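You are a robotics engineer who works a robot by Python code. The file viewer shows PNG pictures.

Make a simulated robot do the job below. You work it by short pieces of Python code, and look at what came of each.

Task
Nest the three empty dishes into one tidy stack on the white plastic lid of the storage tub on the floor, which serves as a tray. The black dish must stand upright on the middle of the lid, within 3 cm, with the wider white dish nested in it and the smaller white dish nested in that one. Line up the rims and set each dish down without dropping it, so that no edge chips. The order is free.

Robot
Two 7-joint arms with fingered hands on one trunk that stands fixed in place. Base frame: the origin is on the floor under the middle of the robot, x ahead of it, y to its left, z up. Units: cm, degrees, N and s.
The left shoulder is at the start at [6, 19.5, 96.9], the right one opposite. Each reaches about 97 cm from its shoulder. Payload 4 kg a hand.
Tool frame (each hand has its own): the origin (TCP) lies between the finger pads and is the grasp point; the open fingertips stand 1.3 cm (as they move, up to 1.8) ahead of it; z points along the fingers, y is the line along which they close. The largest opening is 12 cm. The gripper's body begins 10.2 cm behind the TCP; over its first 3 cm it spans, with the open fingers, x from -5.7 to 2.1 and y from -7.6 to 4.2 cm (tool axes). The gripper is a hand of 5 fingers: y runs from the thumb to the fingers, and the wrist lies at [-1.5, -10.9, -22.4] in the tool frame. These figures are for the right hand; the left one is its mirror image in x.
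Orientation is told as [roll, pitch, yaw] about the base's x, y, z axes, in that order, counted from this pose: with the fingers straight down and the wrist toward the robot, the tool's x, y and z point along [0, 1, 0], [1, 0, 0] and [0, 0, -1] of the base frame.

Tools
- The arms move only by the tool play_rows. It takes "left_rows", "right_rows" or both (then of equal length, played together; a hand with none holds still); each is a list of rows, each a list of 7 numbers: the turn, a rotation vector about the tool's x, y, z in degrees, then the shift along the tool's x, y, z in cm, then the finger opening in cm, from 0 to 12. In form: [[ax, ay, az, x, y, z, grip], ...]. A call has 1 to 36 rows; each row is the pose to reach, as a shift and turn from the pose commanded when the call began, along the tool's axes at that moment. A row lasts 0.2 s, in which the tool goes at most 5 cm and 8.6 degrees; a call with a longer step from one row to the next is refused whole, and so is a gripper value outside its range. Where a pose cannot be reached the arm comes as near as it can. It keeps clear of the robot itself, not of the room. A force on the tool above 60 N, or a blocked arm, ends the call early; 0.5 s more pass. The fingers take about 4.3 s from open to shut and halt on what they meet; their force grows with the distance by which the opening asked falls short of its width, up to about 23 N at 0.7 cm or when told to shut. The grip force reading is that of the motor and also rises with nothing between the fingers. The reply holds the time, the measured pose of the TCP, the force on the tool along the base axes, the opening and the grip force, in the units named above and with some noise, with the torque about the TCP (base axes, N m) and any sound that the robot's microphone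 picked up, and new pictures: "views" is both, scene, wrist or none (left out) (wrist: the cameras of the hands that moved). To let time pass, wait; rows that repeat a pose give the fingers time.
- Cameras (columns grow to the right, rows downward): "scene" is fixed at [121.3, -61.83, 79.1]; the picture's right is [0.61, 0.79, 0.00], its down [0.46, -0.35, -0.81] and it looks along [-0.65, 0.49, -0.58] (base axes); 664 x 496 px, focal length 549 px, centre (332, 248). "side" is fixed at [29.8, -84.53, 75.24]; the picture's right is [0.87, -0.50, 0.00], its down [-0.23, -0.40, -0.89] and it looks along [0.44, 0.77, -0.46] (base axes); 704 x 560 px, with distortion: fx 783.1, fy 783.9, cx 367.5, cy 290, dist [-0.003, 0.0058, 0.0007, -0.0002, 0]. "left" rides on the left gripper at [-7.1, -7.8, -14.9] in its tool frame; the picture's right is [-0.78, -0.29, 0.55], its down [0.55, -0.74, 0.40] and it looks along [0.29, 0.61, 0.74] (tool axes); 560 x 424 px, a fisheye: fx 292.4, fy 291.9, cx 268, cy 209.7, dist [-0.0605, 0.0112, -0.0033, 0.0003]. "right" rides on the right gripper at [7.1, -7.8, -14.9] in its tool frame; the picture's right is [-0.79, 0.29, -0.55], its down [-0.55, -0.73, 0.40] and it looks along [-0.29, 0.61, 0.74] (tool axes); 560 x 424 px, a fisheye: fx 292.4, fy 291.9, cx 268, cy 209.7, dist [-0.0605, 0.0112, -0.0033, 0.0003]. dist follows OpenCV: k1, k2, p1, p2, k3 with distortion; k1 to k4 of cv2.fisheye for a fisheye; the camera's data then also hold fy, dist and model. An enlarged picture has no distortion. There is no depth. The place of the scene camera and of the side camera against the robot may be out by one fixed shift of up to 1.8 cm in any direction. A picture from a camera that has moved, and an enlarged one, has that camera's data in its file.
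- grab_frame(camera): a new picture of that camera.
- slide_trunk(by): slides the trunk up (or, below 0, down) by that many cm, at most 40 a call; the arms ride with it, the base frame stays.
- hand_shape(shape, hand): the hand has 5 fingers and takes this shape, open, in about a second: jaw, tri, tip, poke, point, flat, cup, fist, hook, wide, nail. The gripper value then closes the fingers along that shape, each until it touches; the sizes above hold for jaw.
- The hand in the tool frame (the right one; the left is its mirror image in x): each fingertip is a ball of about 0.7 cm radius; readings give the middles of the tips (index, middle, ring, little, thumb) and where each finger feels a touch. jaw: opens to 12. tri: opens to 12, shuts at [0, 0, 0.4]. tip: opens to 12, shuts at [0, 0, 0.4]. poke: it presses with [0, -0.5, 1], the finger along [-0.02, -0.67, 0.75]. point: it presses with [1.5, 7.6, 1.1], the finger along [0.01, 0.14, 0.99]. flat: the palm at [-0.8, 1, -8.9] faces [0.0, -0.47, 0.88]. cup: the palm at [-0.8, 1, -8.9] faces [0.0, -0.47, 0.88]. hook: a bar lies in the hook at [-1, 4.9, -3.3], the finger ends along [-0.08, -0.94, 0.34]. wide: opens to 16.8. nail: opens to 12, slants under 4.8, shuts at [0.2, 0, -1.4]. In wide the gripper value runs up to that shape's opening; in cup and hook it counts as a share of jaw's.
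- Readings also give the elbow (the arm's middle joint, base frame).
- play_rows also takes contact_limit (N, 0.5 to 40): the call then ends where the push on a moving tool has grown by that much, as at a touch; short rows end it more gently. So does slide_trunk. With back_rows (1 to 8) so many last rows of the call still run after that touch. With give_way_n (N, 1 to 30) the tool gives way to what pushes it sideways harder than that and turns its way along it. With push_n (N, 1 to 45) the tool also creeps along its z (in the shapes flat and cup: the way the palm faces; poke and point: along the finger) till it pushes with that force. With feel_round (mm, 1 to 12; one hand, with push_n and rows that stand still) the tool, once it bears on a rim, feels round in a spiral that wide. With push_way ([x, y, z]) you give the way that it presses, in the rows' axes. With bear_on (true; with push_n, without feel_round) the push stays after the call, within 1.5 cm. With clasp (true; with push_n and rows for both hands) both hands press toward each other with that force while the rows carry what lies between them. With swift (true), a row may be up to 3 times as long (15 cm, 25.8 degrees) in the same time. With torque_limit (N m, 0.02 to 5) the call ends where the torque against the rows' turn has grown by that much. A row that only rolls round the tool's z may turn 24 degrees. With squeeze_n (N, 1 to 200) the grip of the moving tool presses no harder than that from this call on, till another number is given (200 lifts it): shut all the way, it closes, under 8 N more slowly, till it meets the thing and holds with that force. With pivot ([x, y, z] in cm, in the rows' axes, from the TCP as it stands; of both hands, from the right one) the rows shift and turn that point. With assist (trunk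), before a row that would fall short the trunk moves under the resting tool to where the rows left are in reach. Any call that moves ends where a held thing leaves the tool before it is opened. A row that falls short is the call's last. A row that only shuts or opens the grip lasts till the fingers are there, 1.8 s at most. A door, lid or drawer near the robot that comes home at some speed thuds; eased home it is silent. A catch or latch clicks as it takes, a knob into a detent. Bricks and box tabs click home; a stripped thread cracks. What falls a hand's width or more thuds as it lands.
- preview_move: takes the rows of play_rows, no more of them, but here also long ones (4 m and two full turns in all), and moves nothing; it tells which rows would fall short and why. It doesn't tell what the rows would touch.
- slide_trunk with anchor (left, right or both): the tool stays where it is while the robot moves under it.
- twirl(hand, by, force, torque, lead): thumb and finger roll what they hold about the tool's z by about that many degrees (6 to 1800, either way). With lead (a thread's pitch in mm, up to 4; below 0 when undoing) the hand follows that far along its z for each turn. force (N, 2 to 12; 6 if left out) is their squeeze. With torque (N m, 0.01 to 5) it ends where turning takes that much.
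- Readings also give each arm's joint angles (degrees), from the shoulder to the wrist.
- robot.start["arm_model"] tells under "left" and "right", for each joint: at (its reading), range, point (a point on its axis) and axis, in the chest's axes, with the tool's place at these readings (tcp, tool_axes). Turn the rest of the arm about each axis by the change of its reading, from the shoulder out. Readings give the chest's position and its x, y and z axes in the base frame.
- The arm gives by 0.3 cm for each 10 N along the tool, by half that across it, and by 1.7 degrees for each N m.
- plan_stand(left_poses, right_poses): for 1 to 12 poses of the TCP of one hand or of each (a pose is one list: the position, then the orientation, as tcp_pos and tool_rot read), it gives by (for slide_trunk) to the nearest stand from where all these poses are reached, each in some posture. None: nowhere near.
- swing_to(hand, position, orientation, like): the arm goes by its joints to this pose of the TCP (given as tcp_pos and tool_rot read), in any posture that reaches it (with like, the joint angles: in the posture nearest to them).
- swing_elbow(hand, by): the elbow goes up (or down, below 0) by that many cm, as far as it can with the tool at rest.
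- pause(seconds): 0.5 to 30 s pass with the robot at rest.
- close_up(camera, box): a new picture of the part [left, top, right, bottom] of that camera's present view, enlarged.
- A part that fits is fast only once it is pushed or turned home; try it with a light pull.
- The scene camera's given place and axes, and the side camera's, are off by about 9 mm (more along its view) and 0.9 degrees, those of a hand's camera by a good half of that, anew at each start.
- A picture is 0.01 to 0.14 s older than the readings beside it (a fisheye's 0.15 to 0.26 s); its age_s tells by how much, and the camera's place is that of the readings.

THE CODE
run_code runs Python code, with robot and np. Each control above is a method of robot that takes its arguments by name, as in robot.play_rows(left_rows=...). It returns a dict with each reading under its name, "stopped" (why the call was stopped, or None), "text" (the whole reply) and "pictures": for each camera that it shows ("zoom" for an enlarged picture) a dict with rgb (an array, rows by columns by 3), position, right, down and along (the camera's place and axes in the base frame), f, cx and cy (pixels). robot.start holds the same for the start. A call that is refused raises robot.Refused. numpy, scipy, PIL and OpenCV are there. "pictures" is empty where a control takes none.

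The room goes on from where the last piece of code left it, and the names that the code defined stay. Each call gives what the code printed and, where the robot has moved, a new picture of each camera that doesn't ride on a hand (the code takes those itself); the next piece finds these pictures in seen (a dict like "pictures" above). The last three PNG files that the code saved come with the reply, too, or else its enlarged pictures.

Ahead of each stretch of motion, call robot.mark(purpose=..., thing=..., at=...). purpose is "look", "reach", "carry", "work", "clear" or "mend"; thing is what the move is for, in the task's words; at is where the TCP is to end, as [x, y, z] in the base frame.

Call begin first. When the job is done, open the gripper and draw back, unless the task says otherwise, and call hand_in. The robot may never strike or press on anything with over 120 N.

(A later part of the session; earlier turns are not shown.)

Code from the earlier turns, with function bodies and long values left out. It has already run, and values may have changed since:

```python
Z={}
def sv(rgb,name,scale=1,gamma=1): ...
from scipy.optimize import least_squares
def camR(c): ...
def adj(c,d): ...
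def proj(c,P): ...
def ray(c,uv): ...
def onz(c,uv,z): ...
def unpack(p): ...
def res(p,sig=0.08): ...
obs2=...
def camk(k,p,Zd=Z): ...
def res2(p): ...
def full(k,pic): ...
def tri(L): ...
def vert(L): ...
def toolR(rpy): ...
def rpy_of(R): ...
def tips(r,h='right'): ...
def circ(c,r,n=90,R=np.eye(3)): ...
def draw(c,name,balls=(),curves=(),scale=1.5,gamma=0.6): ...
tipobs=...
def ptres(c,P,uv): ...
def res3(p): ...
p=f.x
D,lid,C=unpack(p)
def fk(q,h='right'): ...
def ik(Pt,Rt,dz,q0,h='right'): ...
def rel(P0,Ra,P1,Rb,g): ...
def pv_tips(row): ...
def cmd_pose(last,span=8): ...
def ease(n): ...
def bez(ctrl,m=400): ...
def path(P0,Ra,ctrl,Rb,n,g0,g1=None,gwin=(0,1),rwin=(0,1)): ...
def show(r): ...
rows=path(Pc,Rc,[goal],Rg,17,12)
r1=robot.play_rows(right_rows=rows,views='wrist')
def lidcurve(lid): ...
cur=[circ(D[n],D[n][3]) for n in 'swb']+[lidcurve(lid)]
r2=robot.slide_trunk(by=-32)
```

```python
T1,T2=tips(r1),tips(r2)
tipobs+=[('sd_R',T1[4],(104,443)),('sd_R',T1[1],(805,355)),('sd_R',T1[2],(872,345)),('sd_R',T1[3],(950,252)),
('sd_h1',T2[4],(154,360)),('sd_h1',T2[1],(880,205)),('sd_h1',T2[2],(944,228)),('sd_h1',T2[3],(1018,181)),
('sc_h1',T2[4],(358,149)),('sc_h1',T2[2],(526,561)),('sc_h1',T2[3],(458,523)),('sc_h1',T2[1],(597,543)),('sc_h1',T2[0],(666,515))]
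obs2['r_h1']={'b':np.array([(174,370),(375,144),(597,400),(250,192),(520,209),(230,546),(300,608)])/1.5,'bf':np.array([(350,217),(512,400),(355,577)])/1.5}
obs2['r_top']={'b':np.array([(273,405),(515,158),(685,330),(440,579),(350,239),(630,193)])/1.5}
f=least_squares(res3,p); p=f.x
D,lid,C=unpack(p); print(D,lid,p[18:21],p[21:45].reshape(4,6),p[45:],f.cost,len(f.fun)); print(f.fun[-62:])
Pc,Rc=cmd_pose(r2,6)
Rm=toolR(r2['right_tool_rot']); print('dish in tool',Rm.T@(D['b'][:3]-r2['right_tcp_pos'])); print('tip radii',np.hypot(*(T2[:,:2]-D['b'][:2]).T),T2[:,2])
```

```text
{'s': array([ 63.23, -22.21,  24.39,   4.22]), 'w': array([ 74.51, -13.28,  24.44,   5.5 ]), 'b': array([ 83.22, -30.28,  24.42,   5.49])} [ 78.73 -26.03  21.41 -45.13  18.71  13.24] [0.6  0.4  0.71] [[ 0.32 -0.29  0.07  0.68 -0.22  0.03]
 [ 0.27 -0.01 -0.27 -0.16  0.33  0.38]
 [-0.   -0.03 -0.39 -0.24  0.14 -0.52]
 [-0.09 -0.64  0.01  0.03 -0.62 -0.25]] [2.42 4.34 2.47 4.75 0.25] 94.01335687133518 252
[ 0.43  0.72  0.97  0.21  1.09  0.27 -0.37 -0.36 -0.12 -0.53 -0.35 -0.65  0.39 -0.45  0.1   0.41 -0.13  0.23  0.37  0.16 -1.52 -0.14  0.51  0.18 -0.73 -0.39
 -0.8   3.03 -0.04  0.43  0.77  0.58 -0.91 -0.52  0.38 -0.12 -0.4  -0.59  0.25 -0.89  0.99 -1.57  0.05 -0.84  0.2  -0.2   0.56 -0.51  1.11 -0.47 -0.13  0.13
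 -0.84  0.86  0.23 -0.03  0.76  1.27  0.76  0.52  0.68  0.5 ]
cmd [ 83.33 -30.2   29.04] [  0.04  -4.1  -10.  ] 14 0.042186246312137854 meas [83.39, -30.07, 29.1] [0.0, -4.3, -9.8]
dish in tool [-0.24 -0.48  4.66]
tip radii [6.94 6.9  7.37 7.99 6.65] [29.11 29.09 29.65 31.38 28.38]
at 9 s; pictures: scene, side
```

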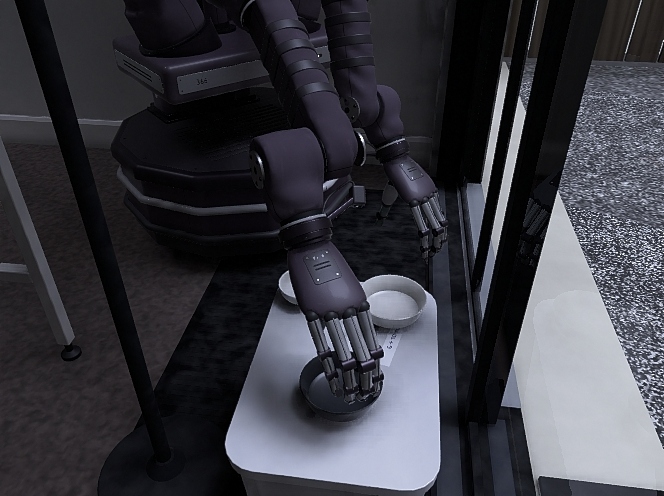

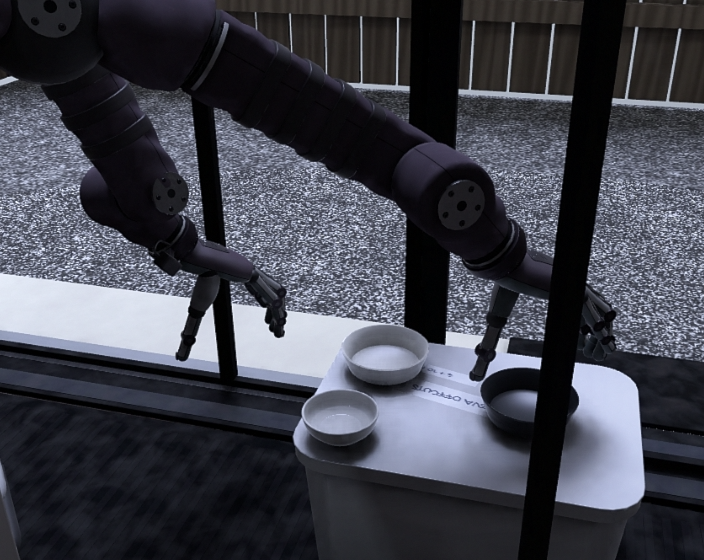

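```python
ey_=np.array([np.cos(np.radians(-10)),np.sin(np.radians(-10)),0]); ex_=np.array([-ey_[1],ey_[0],0])
goal=Pc-0.25*ey_+[0,0,-5.25]
r3=robot.play_rows(right_rows=path(Pc,Rc,[Pc-0.25*ey_+[0,0,-1.5],goal],Rc,8,12),contact_limit=4); show(r3)
if r3['stopped'] is None:
    Pc=goal
    r4=robot.play_rows(right_rows=[[0,0,0,0,0,0,g] for g in (11.5,11.0,10.5,10.1,10.1)],squeeze_n=10); show(r4)
    Z['r_g1']=robot.close_up(camera='right',box=[170,170,360,400])['pictures']['zoom']
    Z['sc_g1']=robot.close_up(camera='scene',box=[275,325,425,445])['pictures']['zoom']
    Z['sd_g1']=robot.close_up(camera='side',box=[455,330,615,460])['pictures']['zoom']
    cur=[circ(D[n],D[n][3]) for n in 'swb']+[lidcurve(lid)]
    for k,n in (('r_g1','a'),('sc_g1','b'),('sd_g1','c')): draw(camk(k,p),n+'.png',tips(r4),cur,gamma=0.7)
    print(tips(r4))
```

```text
stopped None
time: 12.8
left_tcp_pos: [60.11, 2.52, 21.35]
right_tcp_pos: [83.02, -30.33, 23.63]
right_tool_rot: [0.0, -4.3, -9.8]
right_ft_force: [0.0, -0.9, 0.3]
right_ft_torque: [0.03, -0.02, -0.02]
right_grip_width: 11.97
right_finger_force: 0.0
right_shape: jaw
right_fingertips: [[0.58, 6.74, 0.5], [-1.04, 6.71, 0.51], [-2.8, 6.8, -0.04], [-4.29, 6.91, -1.77], [0.03, -6.81, 0.21]]
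right_joint angles: [-2.0, 90.6, -35.5, 36.9, 16.7, 14.2, 2.5]
right_elbow: [41.42, -19.08, 61.3]
right joints allow a turn about the tool's z of: [40.0, -30.0]
trunk travel left (down, up): [-7.1, 51.9]
chest position: [-0.95, -0.09, 65.24]
chest axes: [[0.9999, -0.0002, 0.0128], [0.0002, 1.0, 0.0022], [-0.0128, -0.0022, 0.9999]]
stopped None
time: 14.3
left_tcp_pos: [60.11, 2.52, 21.35]
right_tcp_pos: [83.02, -30.33, 23.66]
right_tool_rot: [0.0, -4.3, -9.8]
right_ft_force: [0.2, 0.1, 0.7]
right_mean force: [-0.17, 0.22, 0.12]
right_ft_torque: [0.03, 0.08, -0.02]
right_grip_width: 10.7
right_finger_force: 9.8
right_shape: jaw
right_fingertips: [[0.58, 6.09, 0.45], [-1.09, 6.04, 0.46], [-2.8, 5.59, -0.07], [-4.3, 5.82, -1.47], [-0.05, -5.8, 0.48]]
right_touch: [[0.56, 5.82, -0.4], [-0.99, 5.66, 0.16], [-2.46, 5.09, -0.2], -, [0.1, -4.86, -1.14]]
right_joint angles: [-1.9, 90.6, -35.5, 36.9, 16.7, 14.2, 2.5]
right_elbow: [41.42, -19.08, 61.3]
right joints allow a turn about the tool's z of: [40.0, -30.0]
trunk travel left (down, up): [-7.1, 51.9]
chest position: [-0.95, -0.09, 65.24]
chest axes: [[0.9999, -0.0002, 0.0128], [0.0002, 1.0, 0.0022], [-0.0128, -0.0022, 0.9999]]
[[ 89.14 -30.8   23.67]
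 [ 88.8  -32.44  23.65]
 [ 88.03 -34.04  24.15]
 [ 87.9  -35.54  25.56]
 [ 77.35 -29.4   22.75]]
at 14 s; pictures: scene, side, a.png, b.png, c.png
```

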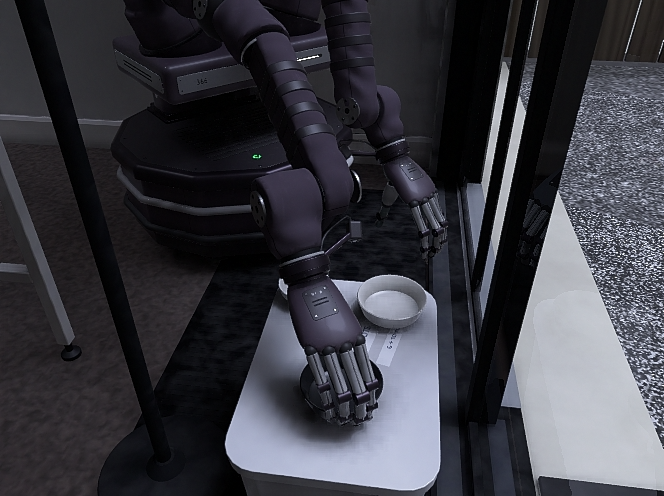

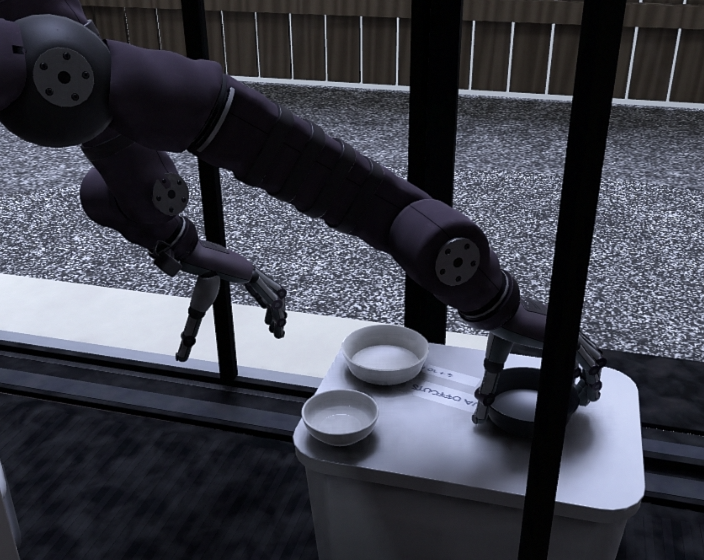

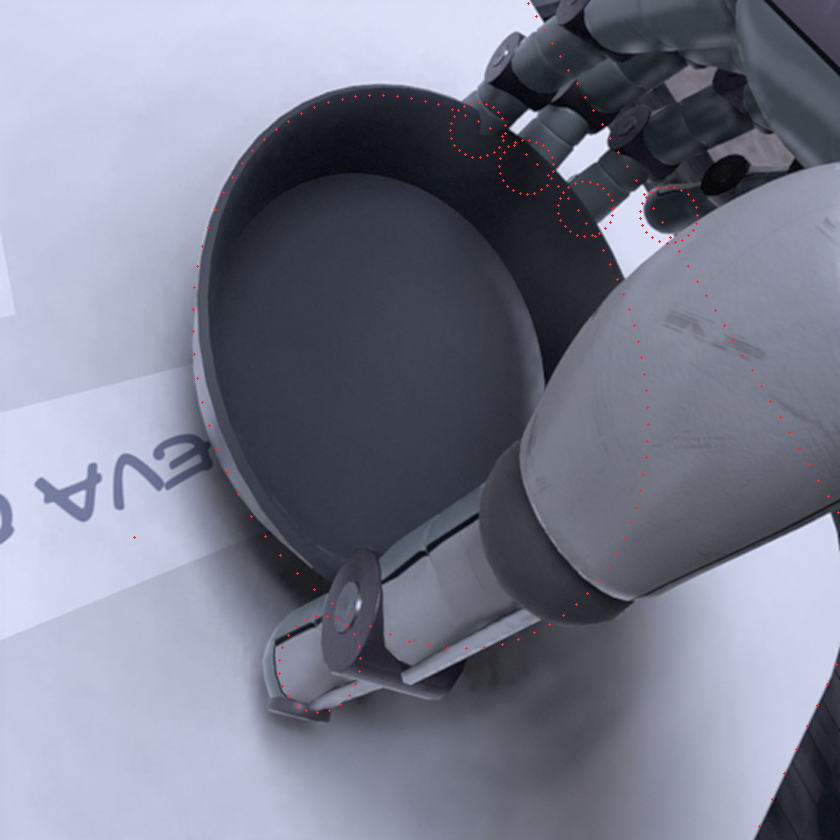

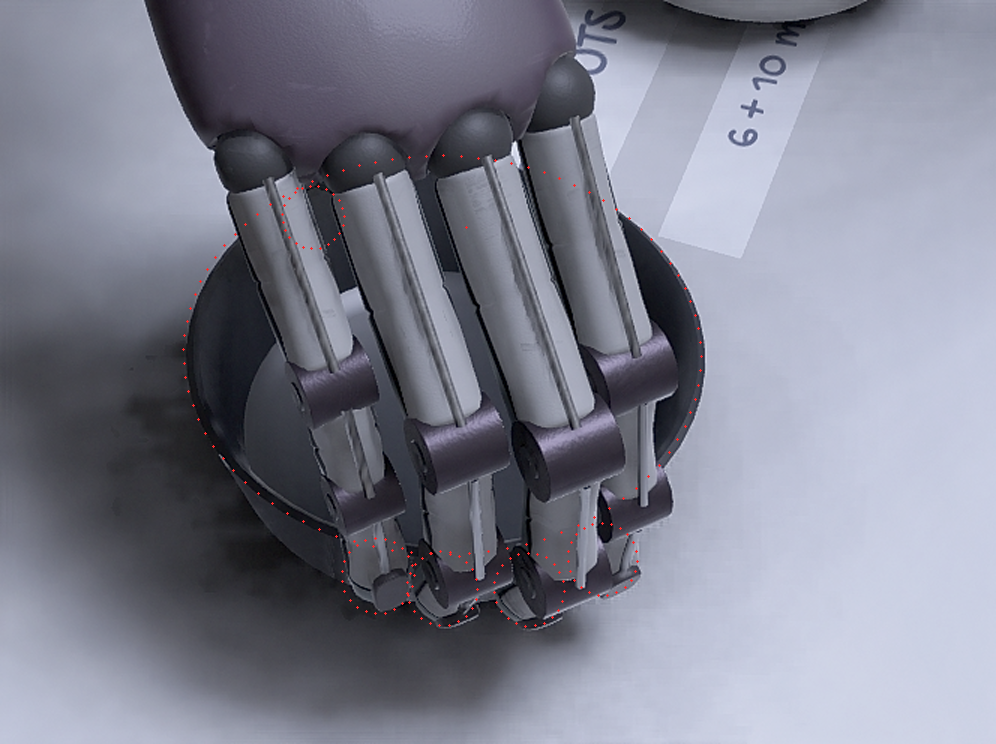

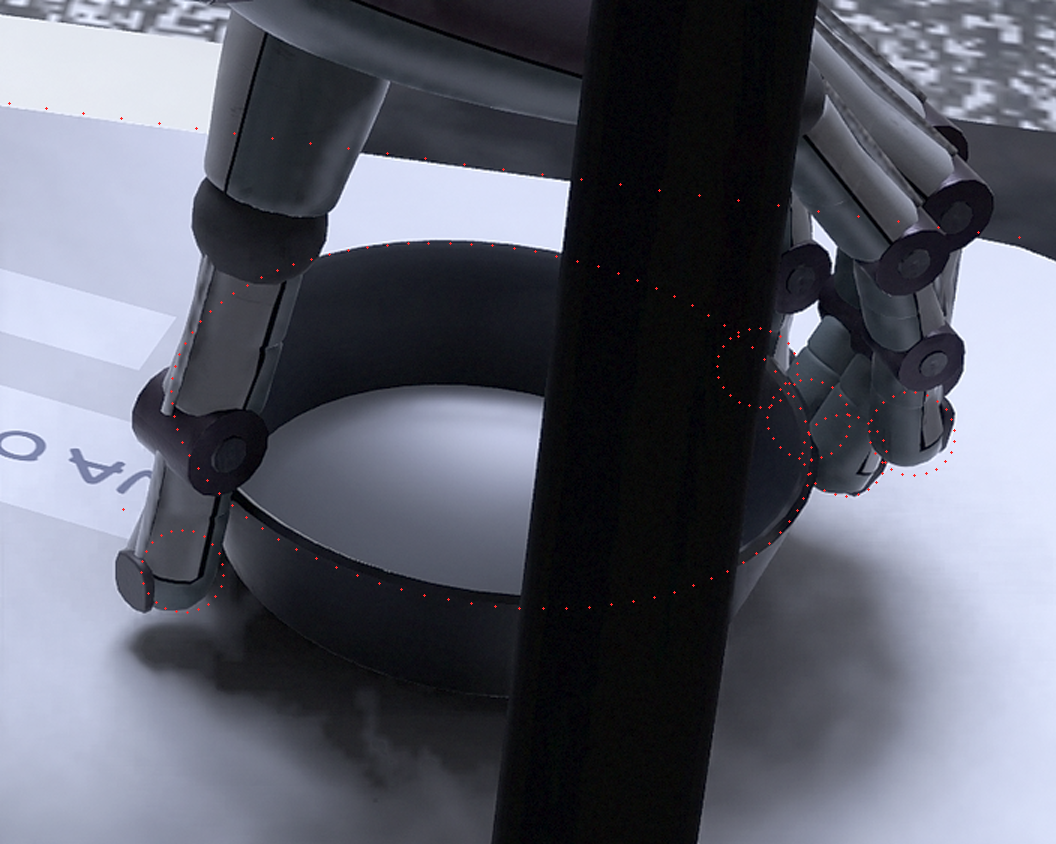

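```python
dxy=np.r_[lid[:2]-D['b'][:2],0]
robot.mark(purpose='carry',thing='black dish',at=list(map(float,np.round(Pc+dxy,1))))
goal=Pc+dxy+[0,0,0.6]
r5=robot.play_rows(right_rows=path(Pc,Rc,[Pc+[0,0,2.6],Pc+dxy+[0,0,2.6],goal],Rc,11,10.1)); show(r5)
if r5['stopped'] is None:
    Pc=goal
    r6=robot.play_rows(right_rows=[rel(Pc,Rc,Pc+[0,0,-d],Rc,10.1) for d in np.arange(1,9)*0.1],contact_limit=2.5); show(r6)
    Z['r_p1']=robot.close_up(camera='right',box=[170,170,360,400])['pictures']['zoom']
    Z['sc_p1']=robot.close_up(camera='scene',box=[275,300,425,420])['pictures']['zoom']
    Z['sd_p1']=robot.close_up(camera='side',box=[405,325,565,455])['pictures']['zoom']
    cur=[circ(np.r_[lid[:2],D['b'][2]],5.5),lidcurve(lid)]
    for k,n in (('r_p1','a'),('sc_p1','b'),('sd_p1','c')): draw(camk(k,p),n+'.png',(),cur,gamma=0.7)
```

```text
stopped None
time: 17.0
left_tcp_pos: [60.11, 2.52, 21.34]
right_tcp_pos: [78.7, -25.94, 24.37]
right_tool_rot: [0.0, -4.3, -9.8]
right_ft_force: [0.3, -0.4, -1.0]
right_ft_torque: [0.03, -0.02, 0.04]
right_grip_width: 10.48
right_finger_force: 10.3
right_shape: jaw
right_fingertips: [[0.55, 6.06, 0.52], [-1.12, 5.98, 0.51], [-2.8, 5.59, -0.07], [-4.3, 5.82, -1.47], [0.02, -5.75, 0.41]]
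right_touch: [[0.54, 5.68, -0.4], [-0.85, 5.57, 0.3], [-2.62, 5.07, -0.21], -, [0.03, -4.93, -1.11]]
right_joint angles: [-11.4, 82.6, -34.6, 59.4, 21.9, 3.1, -1.4]
right_elbow: [41.32, -15.14, 67.94]
right joints allow a turn about the tool's z of: [20.0, -70.0]
trunk travel left (down, up): [-7.1, 51.9]
chest position: [-0.95, -0.08, 65.24]
chest axes: [[0.9999, -0.0002, 0.0128], [0.0002, 1.0, 0.0021], [-0.0128, -0.0021, 0.9999]]
stopped None
time: 19.0
left_tcp_pos: [60.11, 2.52, 21.34]
right_tcp_pos: [78.64, -25.77, 23.59]
right_tool_rot: [0.0, -4.3, -9.8]
right_ft_force: [0.3, 0.8, 0.3]
right_ft_torque: [-0.03, -0.05, -0.04]
right_grip_width: 10.56
right_finger_force: 10.2
right_shape: jaw
right_fingertips: [[0.55, 6.06, 0.52], [-1.12, 5.98, 0.51], [-2.64, 5.61, -0.08], [-4.3, 5.82, -1.47], [-0.11, -5.84, 0.39]]
right_touch: [[0.61, 5.74, -0.43], [-0.89, 5.46, 0.27], [-2.55, 5.11, -0.14], -, [0.11, -4.95, -1.25]]
right_joint angles: [-11.2, 83.6, -34.7, 58.7, 22.0, 2.9, -1.1]
right_elbow: [41.32, -15.46, 67.34]
right joints allow a turn about the tool's z of: [10.0, -70.0]
trunk travel left (down, up): [-7.1, 51.9]
chest position: [-0.95, -0.08, 65.24]
chest axes: [[0.9999, -0.0002, 0.0129], [0.0002, 1.0, 0.0021], [-0.0129, -0.0021, 0.9999]]
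at 19 s; pictures: scene, side, a.png, b.png, c.png
```

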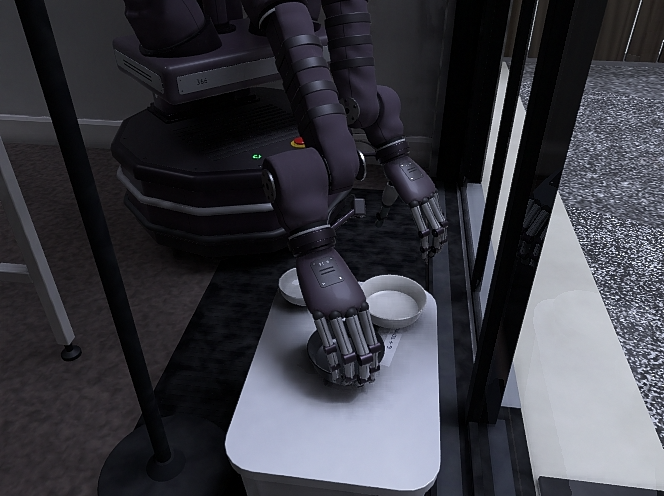

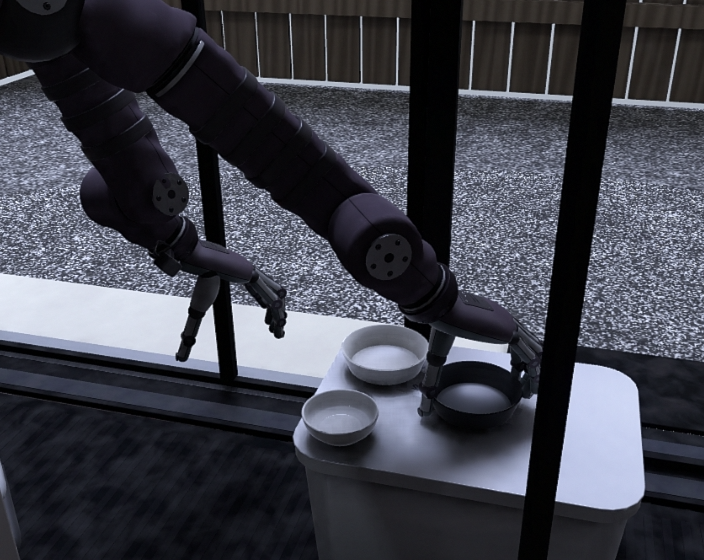

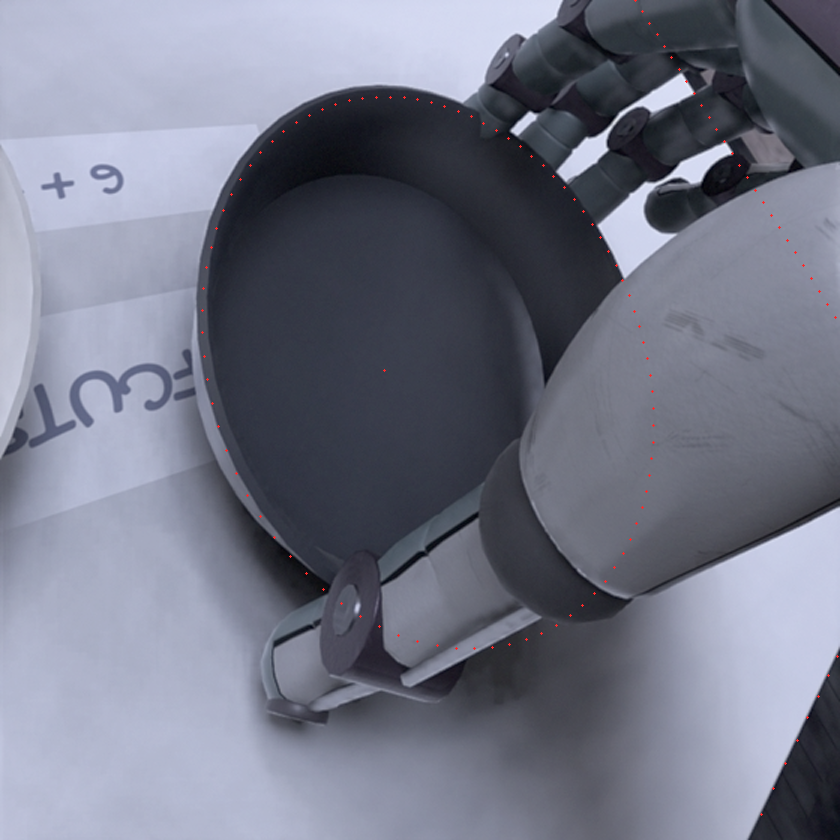

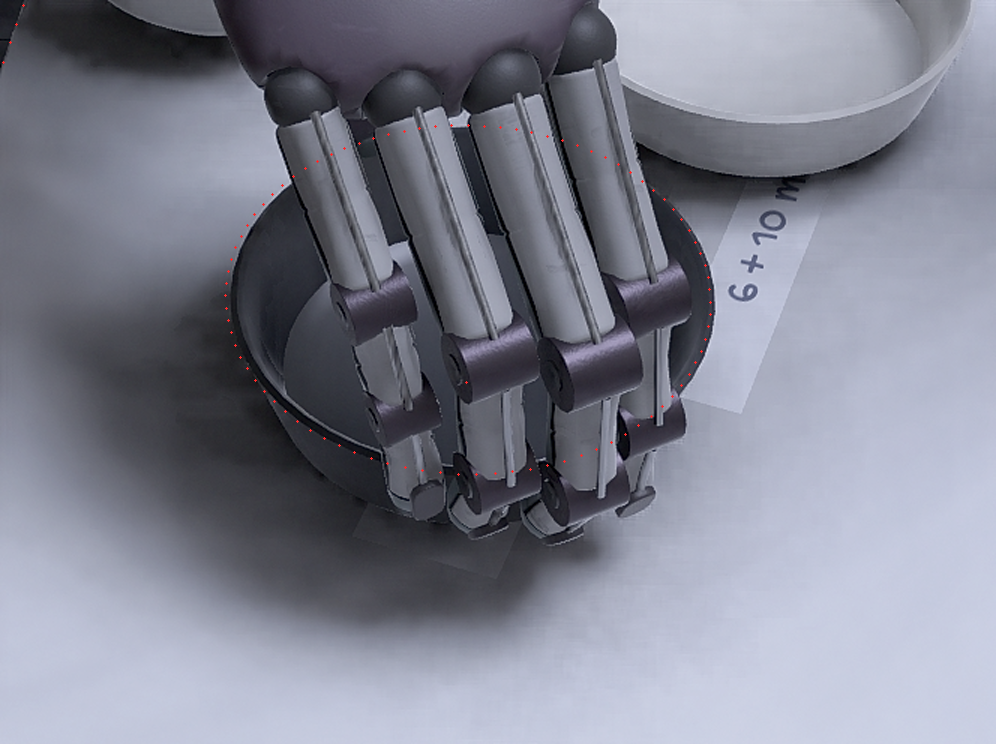

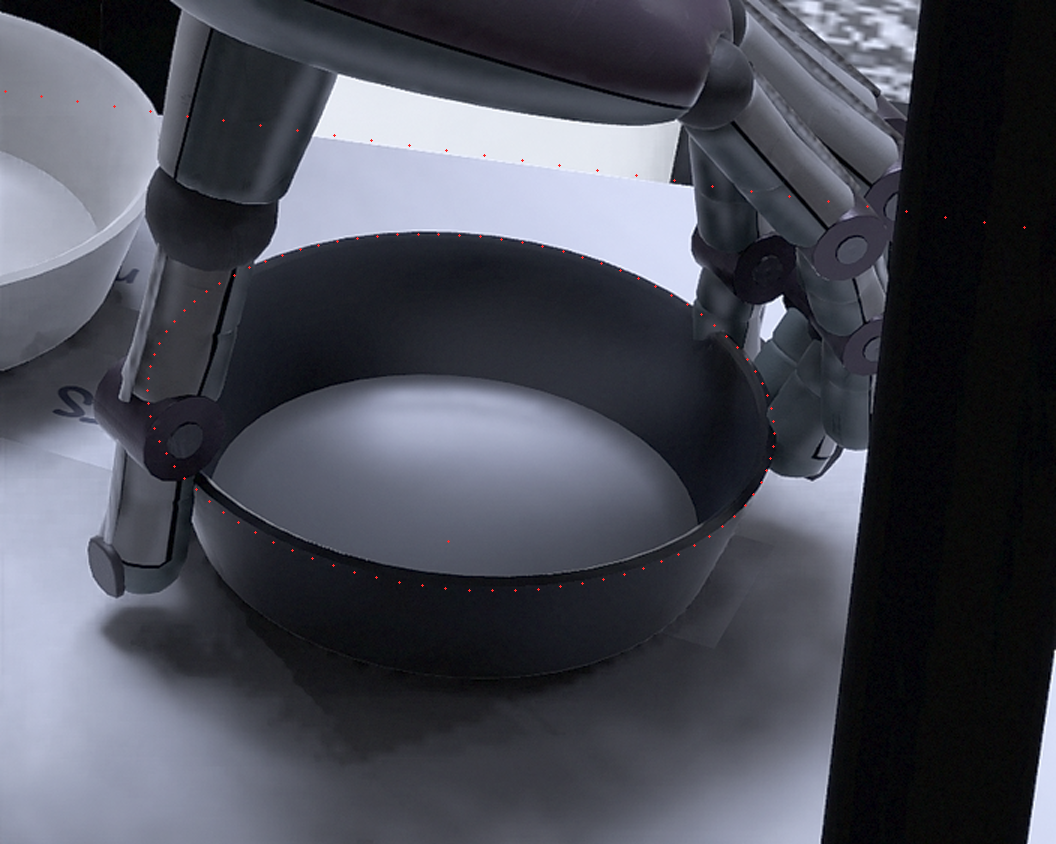

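```python
Pc=Pc+[0,0,-0.8]
Rw=toolR([0,-0.8,-10])
Gw=np.r_[D['w'][:2],24.37]-0.15*ey_+0.2*ex_
hov=Gw+[0,0,2.4]
rows=path(Pc,Rc,[Pc+[0,0,6.5],Pc+[0,0,7],Gw+[0,0,6],hov],Rw,12,12)
print(robot.preview_move(right_rows=rows)['text']); print(np.array([Pc+Rc@np.array(q[3:6]) for q in rows]))
robot.mark(purpose='clear',thing='black dish',at=list(map(float,np.round(Pc,1))))
r7=robot.play_rows(right_rows=[[0,0,0,0,0,0,g] for g in (10.9,11.5,12)]); print(r7['stopped'],r7['right_grip_width'],r7.get('right_touch'))
if r7['stopped'] is None and r7['right_grip_width']>11.7:
    robot.mark(purpose='reach',thing='wider white dish',at=list(map(float,np.round(Gw,1))))
    r8=robot.play_rows(right_rows=rows); show(r8); Pc,Rc=hov,Rw
    Z['r_h2']=robot.close_up(camera='right',box=[160,170,350,400])['pictures']['zoom']
    Z['sc_h2']=robot.close_up(camera='scene',box=[290,265,450,400])['pictures']['zoom']
    Z['sd_h2']=robot.close_up(camera='side',box=[325,295,535,440])['pictures']['zoom']
    cur=[circ(np.r_[lid[:2],D['b'][2]],5.5),circ(D['w'],5.5),lidcurve(lid)]
    for k,n in (('r_h2','a'),('sc_h2','b'),('sd_h2','c')): draw(camk(k,p),n+'.png',tips(r8),cur,gamma=0.8)
    T=tips(r8); print('tip radii',np.hypot(*(T[:,:2]-D['w'][:2]).T),T[:,2])
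```

```text
right hand would fall short: row 8, 9, 10, 11, 12 (row 8: the arm would meet the other arm; short by 2.3 cm and 0.0 degrees; another posture of the arm reaches the last pose; with assist the robot looks for a place from which the rows are in reach)
right fingertips at the last pose, as now bent (base frame): [[80.4, -13.5, 26.3], [80.1, -15.2, 26.3], [79.4, -16.7, 26.8], [79.3, -18.3, 28.3], [68.7, -12.1, 26.2]]
[[ 78.59 -25.9   23.91]
 [ 78.59 -25.89  24.86]
 [ 78.56 -25.8   26.37]
 [ 78.36 -25.19  28.22]
 [ 77.77 -23.39  29.44]
 [ 77.02 -21.07  29.78]
 [ 76.25 -18.73  29.67]
 [ 75.55 -16.58  29.28]
 [ 74.96 -14.8   28.67]
 [ 74.57 -13.58  27.88]
 [ 74.41 -13.09  27.09]
 [ 74.4  -13.05  26.77]]
None 11.58 None
at 20 s; pictures: scene, side
```

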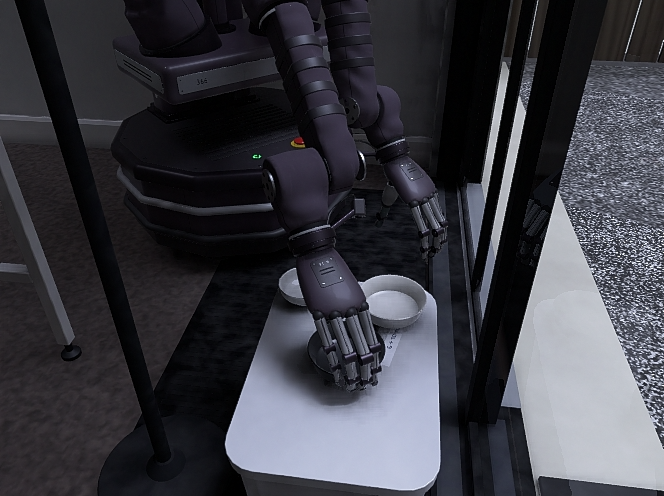

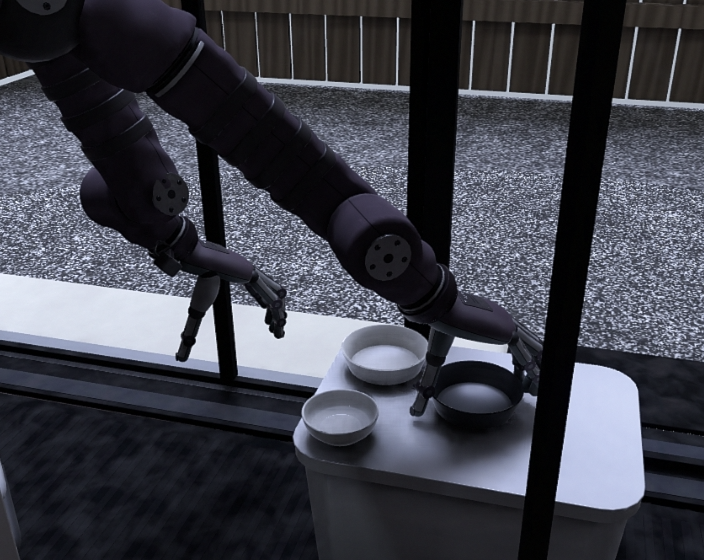

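```python
show(r7); print(r7['left_elbow'],r7['left_joint angles'],r7['left_tool_rot'])
def axes(yaw):
    e=np.array([np.cos(np.radians(yaw)),np.sin(np.radians(yaw)),0]); return np.array([-e[1],e[0],0]),e
def plan_w(yaw):
    ex,ey=axes(yaw); Rw=toolR([0,-0.8,yaw]); Gw=np.r_[D['w'][:2],24.37]-0.15*ey+0.2*ex; hov=Gw+[0,0,2.4]
    rows=path(Pc,Rc,[Pc+[0,0,6.5],Pc+[0,0,7],Gw+[0,0,6],hov],Rw,12,12,rwin=(0.15,1))
    return rows,Gw,hov,Rw
for yaw in (0,10,20,30,40):
    rows,Gw,hov,Rw=plan_w(yaw)
    print(yaw,robot.preview_move(right_rows=rows+[rel(Pc,Rc,Gw,Rw,12)])['text'].split('\n')[0])
PL=np.array(r7['left_tcp_pos']); RL=toolR(r7['left_tool_rot'])
for sh in ([-6,6,0],[-10,10,0],[-14,14,4]):
    for yaw in (-10,5):
        rows,Gw,hov,Rw=plan_w(yaw); lr=path(PL,RL,[PL+sh],RL,9,12); lr+=[lr[-1]]*4
        print(sh,yaw,robot.preview_move(right_rows=rows+[rel(Pc,Rc,Gw,Rw,12)],left_rows=lr)['text'].split('\n')[0])
```

```text
stopped None
time: 20.4
left_tcp_pos: [60.11, 2.52, 21.34]
right_tcp_pos: [78.6, -25.75, 23.54]
right_tool_rot: [0.0, -4.3, -9.8]
right_ft_force: [0.1, -0.2, -0.9]
right_mean force: [0.08, 0.0, 0.52]
right_ft_torque: [0.0, 0.01, -0.01]
right_grip_width: 11.58
right_finger_force: 0.0
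right_shape: jaw
right_fingertips: [[0.67, 6.73, 0.45], [-1.14, 6.66, 0.47], [-2.81, 6.81, 0.01], [-4.26, 6.72, -1.71], [0.06, -6.69, 0.24]]
right_joint angles: [-11.2, 83.6, -34.7, 58.8, 22.0, 2.9, -1.1]
right_elbow: [41.32, -15.46, 67.34]
right joints allow a turn about the tool's z of: [10.0, -70.0]
trunk travel left (down, up): [-7.1, 51.9]
chest position: [-0.95, -0.08, 65.24]
chest axes: [[0.9999, -0.0002, 0.0128], [0.0002, 1.0, 0.0021], [-0.0128, -0.0021, 0.9999]]
[36.18, 4.23, 75.66] [-33.3, 76.5, -21.7, 91.8, 48.3, -16.6, -24.1] [0.2, -0.2, -0.4]
0 every row is in reach
10 every row is in reach
20 every row is in reach
30 every row is in reach
40 every row is in reach
[-6, 6, 0] -10 every row is in reach
[-6, 6, 0] 5 every row is in reach
[-10, 10, 0] -10 every row is in reach
[-10, 10, 0] 5 every row is in reach
[-14, 14, 4] -10 every row is in reach
[-14, 14, 4] 5 every row is in reach
at 20 s; pictures: scene, side
```

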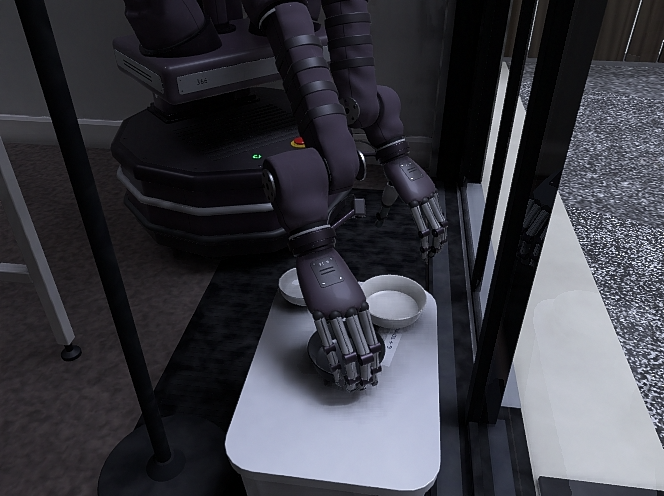

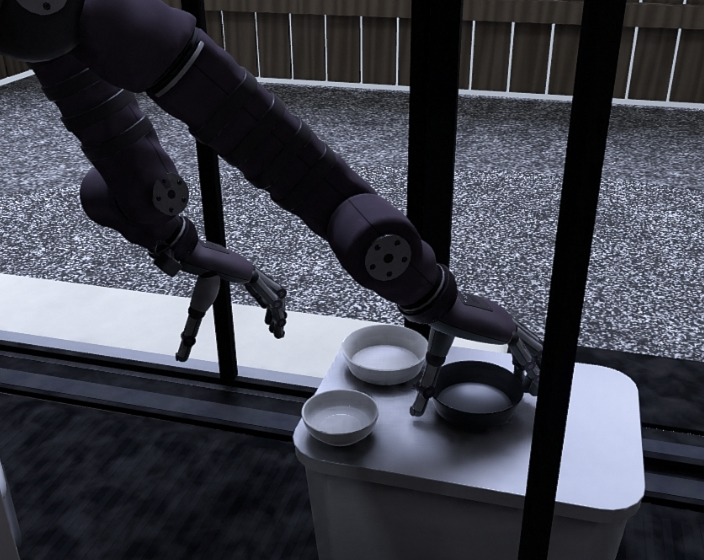

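```python
post=onz(camk('r_topf',p),np.array([(82,572),(105,566)])/2,3); print('post',post)
rows,Gw,hov,Rw=plan_w(8)
t=robot.preview_move(right_rows=rows+[rel(Pc,Rc,Gw,Rw,12)])['text']; print(t)
if t.startswith('every row') and post[:,:2].sum(1).min()>78:
    robot.mark(purpose='reach',thing='wider white dish',at=list(map(float,np.round(Gw,1))))
    r8=robot.play_rows(right_rows=rows); show(r8); Pc,Rc=hov,Rw
    Z['r_h2']=robot.close_up(camera='right',box=[160,170,350,400])['pictures']['zoom']
    Z['sc_h2']=robot.close_up(camera='scene',box=[290,265,450,400])['pictures']['zoom']
    Z['sd_h2']=robot.close_up(camera='side',box=[325,295,535,440])['pictures']['zoom']
    cur=[circ(np.r_[lid[:2],D['b'][2]],5.5),circ(D['w'],5.5),lidcurve(lid)]
    for k,n in (('r_h2','a'),('sc_h2','b'),('sd_h2','c')): draw(camk(k,p),n+'.png',tips(r8),cur,gamma=0.8)
    T=tips(r8); print('tip radii',np.hypot(*(T[:,:2]-D['w'][:2]).T),T[:,2])
```

```text
post [[85.28 -4.11  3.  ]
 [87.46 -6.74  3.  ]]
every row is in reach
right fingertips at the last pose, as now bent (base frame): [[80.9, -11.6, 23.9], [81.1, -13.3, 23.9], [81.5, -14.9, 24.4], [81.5, -16.4, 26.1], [67.7, -14.0, 24.0]]
stopped None
time: 23.2
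left_tcp_pos: [60.11, 2.52, 21.34]
right_tcp_pos: [74.39, -13.03, 26.88]
right_tool_rot: [0.0, -0.9, 7.8]
right_ft_force: [0.4, 0.3, 0.2]
right_ft_torque: [0.03, 0.01, -0.01]
right_grip_width: 11.5
right_finger_force: 0.0
right_shape: jaw
right_fingertips: [[0.67, 6.73, 0.45], [-1.14, 6.66, 0.47], [-2.81, 6.81, 0.01], [-4.26, 6.72, -1.71], [0.06, -6.69, 0.24]]
right_joint angles: [-17.9, 74.1, -23.2, 72.5, 15.5, 1.5, -11.8]
right_elbow: [39.57, -12.98, 74.1]
right joints allow a turn about the tool's z of: [0.0, -80.0]
trunk travel left (down, up): [-7.1, 51.9]
chest position: [-0.96, -0.07, 65.24]
chest axes: [[0.9999, -0.0002, 0.0129], [0.0002, 1.0, 0.0019], [-0.0129, -0.0019, 0.9999]]
tip radii [6.72 6.64 7.19 7.73 6.78] [26.54 26.51 26.98 28.7  26.53]
at 23 s; pictures: scene, side, a.png, b.png, c.png
```

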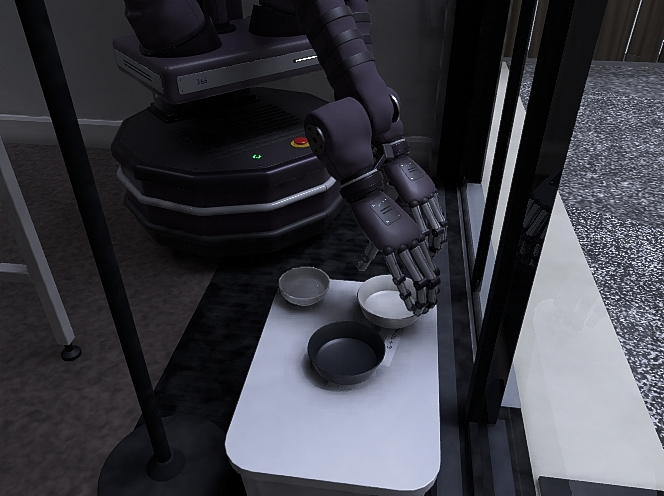

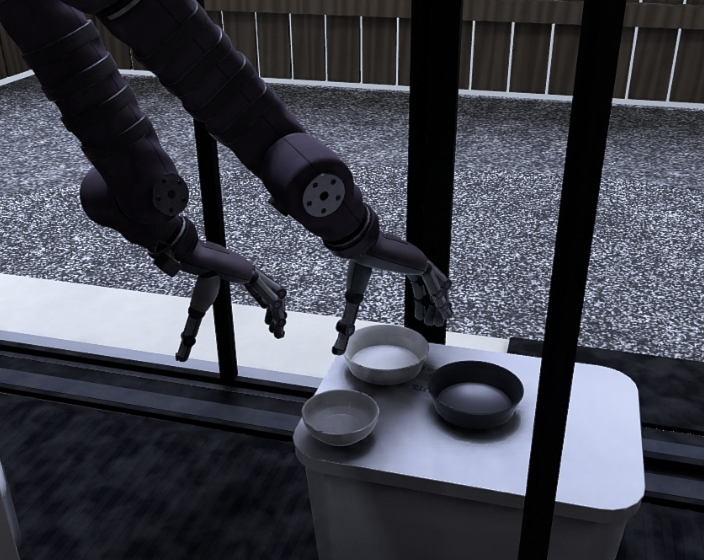

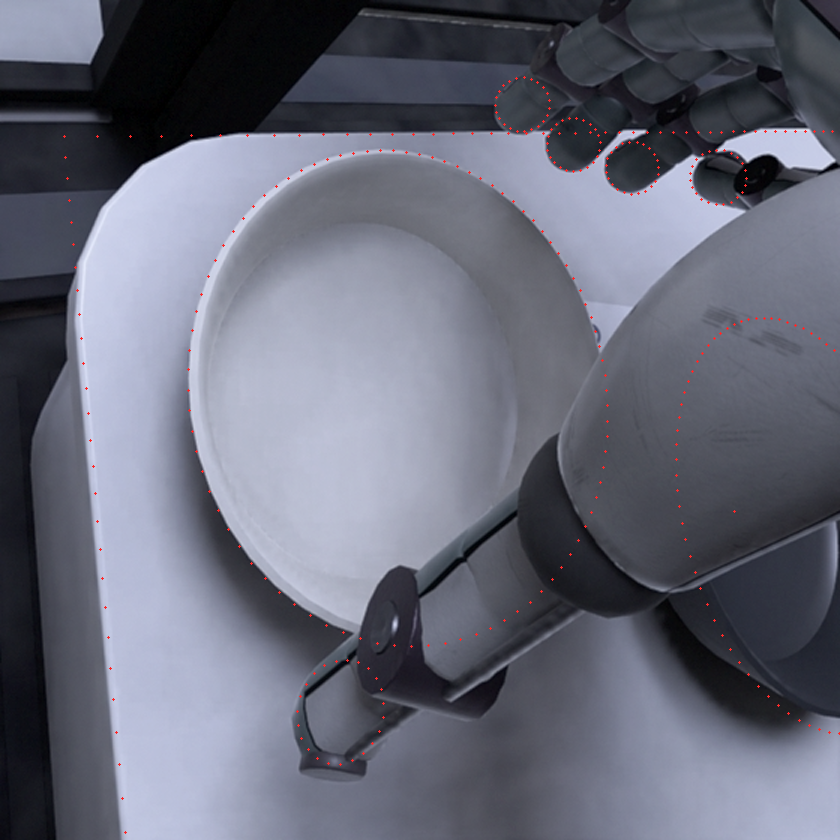

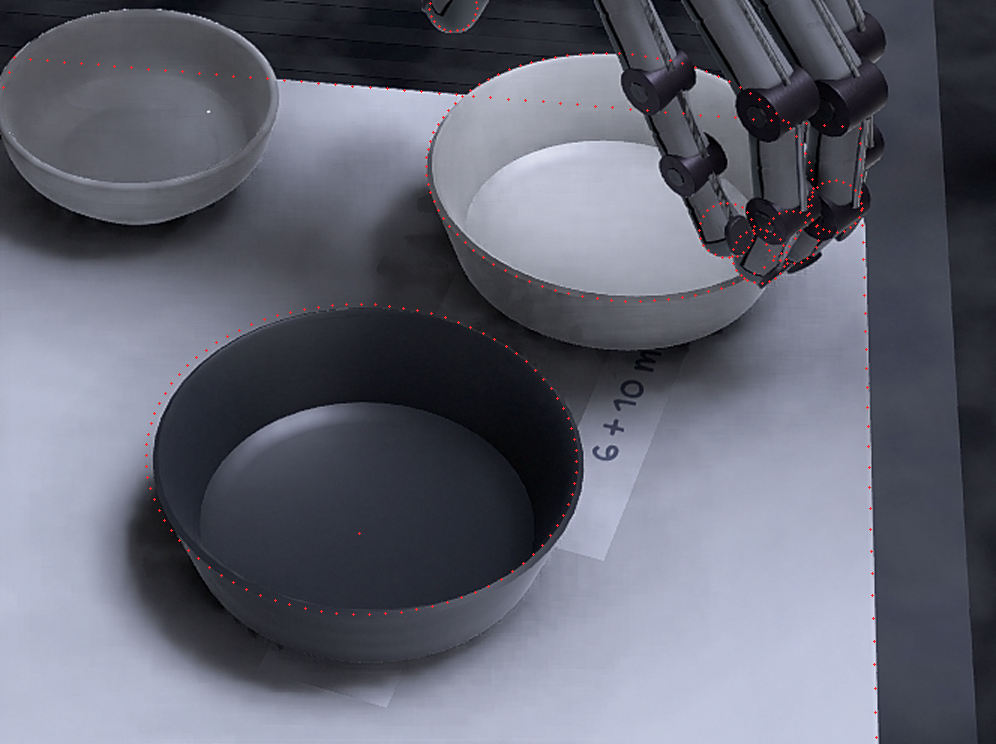

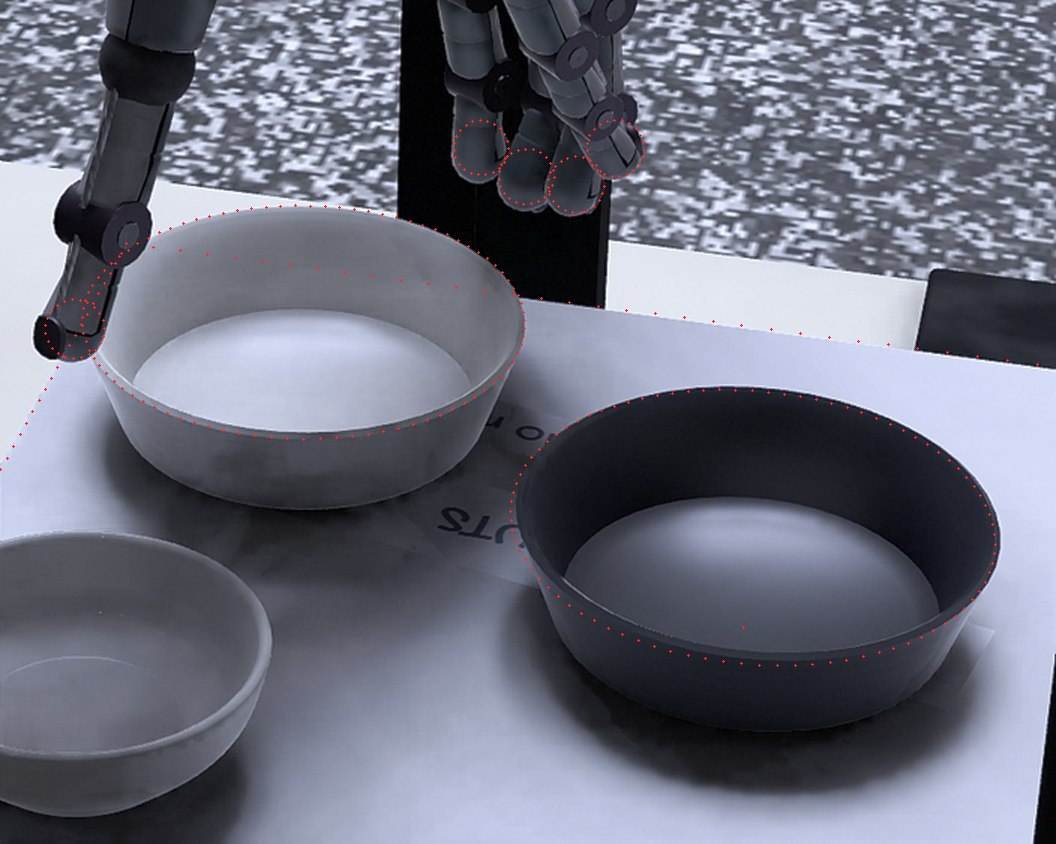

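```python
def fitc(L,x0,r=None,z=None,tilt=False):
    def un(x):
        c=np.r_[x[:2],x[2] if z is None else z]; rr=x[3] if r is None else r
        n=np.r_[np.tan(np.radians(x[4:6])),1] if tilt else np.array([0,0,1.]); return c,rr,n/np.linalg.norm(n)
    def e(x):
        c,rr,n=un(x); o=[]
        for k,uv in L:
            cam=camk(k,p); d=ray(cam,np.array(uv)/1.5); P=cam['position']+d*(((c-cam['position'])@n)/(d@n))[:,None]
            o+=list(np.linalg.norm(P-c,axis=1)-rr)
        return np.array(o)
    s=least_squares(e,np.r_[x0,0,0]); c,rr,n=un(s.x); print('circle',c,round(rr,2),'lean x,y',s.x[4:],'rms',np.sqrt((s.fun**2).mean()).round(3)); return c,rr,n
Cb,_,_=fitc([('sc_h2',[(153,462),(583,465),(365,307),(365,614)]),('sd_h2',[(518,513),(1000,537),(740,386),(775,660)])],[78.7,-26,24.4,5.5])
robot.mark(purpose='reach',thing='wider white dish',at=list(map(float,np.round(Gw,1))))
goal=Pc+[0,0,-2.45]
r9=robot.play_rows(right_rows=path(Pc,Rc,[goal],Rc,5,12),contact_limit=4); print(r9['stopped'],r9['right_tcp_pos'],tips(r9)[:,2])
if r9['stopped'] is None and abs(tips(r9)[1,2]-23.98)<0.2:
    Pc=goal
    r10=robot.play_rows(right_rows=[[0,0,0,0,0,0,g] for g in (11.5,11.0,10.5,10.2,10.2)],squeeze_n=9); show(r10)
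    Z['r_g2']=robot.close_up(camera='right',box=[170,170,360,400])['pictures']['zoom']
    Z['sc_g2']=robot.close_up(camera='scene',box=[336,250,456,342])['pictures']['zoom']
    Z['sd_g2']=robot.close_up(camera='side',box=[320,305,460,405])['pictures']['zoom']
    for k,n in (('r_g2','a'),('sc_g2','b'),('sd_g2','c')): draw(camk(k,p),n+'.png',(),[circ(D['w'],5.5)],gamma=0.8)
    print(tips(r10))
```

```text
circle [ 78.91 -25.98  24.47] 5.47 lean x,y [0. 0.] rms 0.026
None [74.5, -13.0, 24.23] [23.89 23.86 24.33 26.05 23.88]
stopped None
time: 26.6
left_tcp_pos: [60.11, 2.52, 21.34]
right_tcp_pos: [74.52, -13.0, 24.21]
right_tool_rot: [0.0, -0.9, 7.8]
right_ft_force: [-0.5, 0.2, 0.8]
right_mean force: [-0.2, 0.13, 0.38]
right_ft_torque: [0.01, -0.01, 0.01]
right_grip_width: 10.69
right_finger_force: 8.9
right_shape: jaw
right_fingertips: [[0.67, 6.07, 0.5], [-1.15, 6.07, 0.51], [-2.86, 5.84, 0.02], [-4.24, 6.02, -1.53], [0.03, -5.74, 0.44]]
right_touch: [[0.74, 5.72, -0.24], [-0.98, 5.62, 0.34], [-2.5, 5.29, -0.31], -, [0.16, -5.06, -0.41]]
right_joint angles: [-16.3, 77.3, -22.3, 70.1, 15.0, 0.3, -11.8]
right_elbow: [39.98, -13.15, 71.88]
right joints allow a turn about the tool's z of: [0.0, -80.0]
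trunk travel left (down, up): [-7.1, 51.9]
chest position: [-0.96, -0.07, 65.23]
chest axes: [[0.9999, -0.0002, 0.0129], [0.0002, 1.0, 0.0019], [-0.0129, -0.0019, 0.9999]]
[[ 80.45 -11.51  23.81]
 [ 80.7  -13.31  23.8 ]
 [ 80.69 -15.04  24.28]
 [ 81.04 -16.39  25.83]
 [ 68.84 -13.75  23.68]]
at 27 s; pictures: scene, side, a.png, b.png, c.png
```

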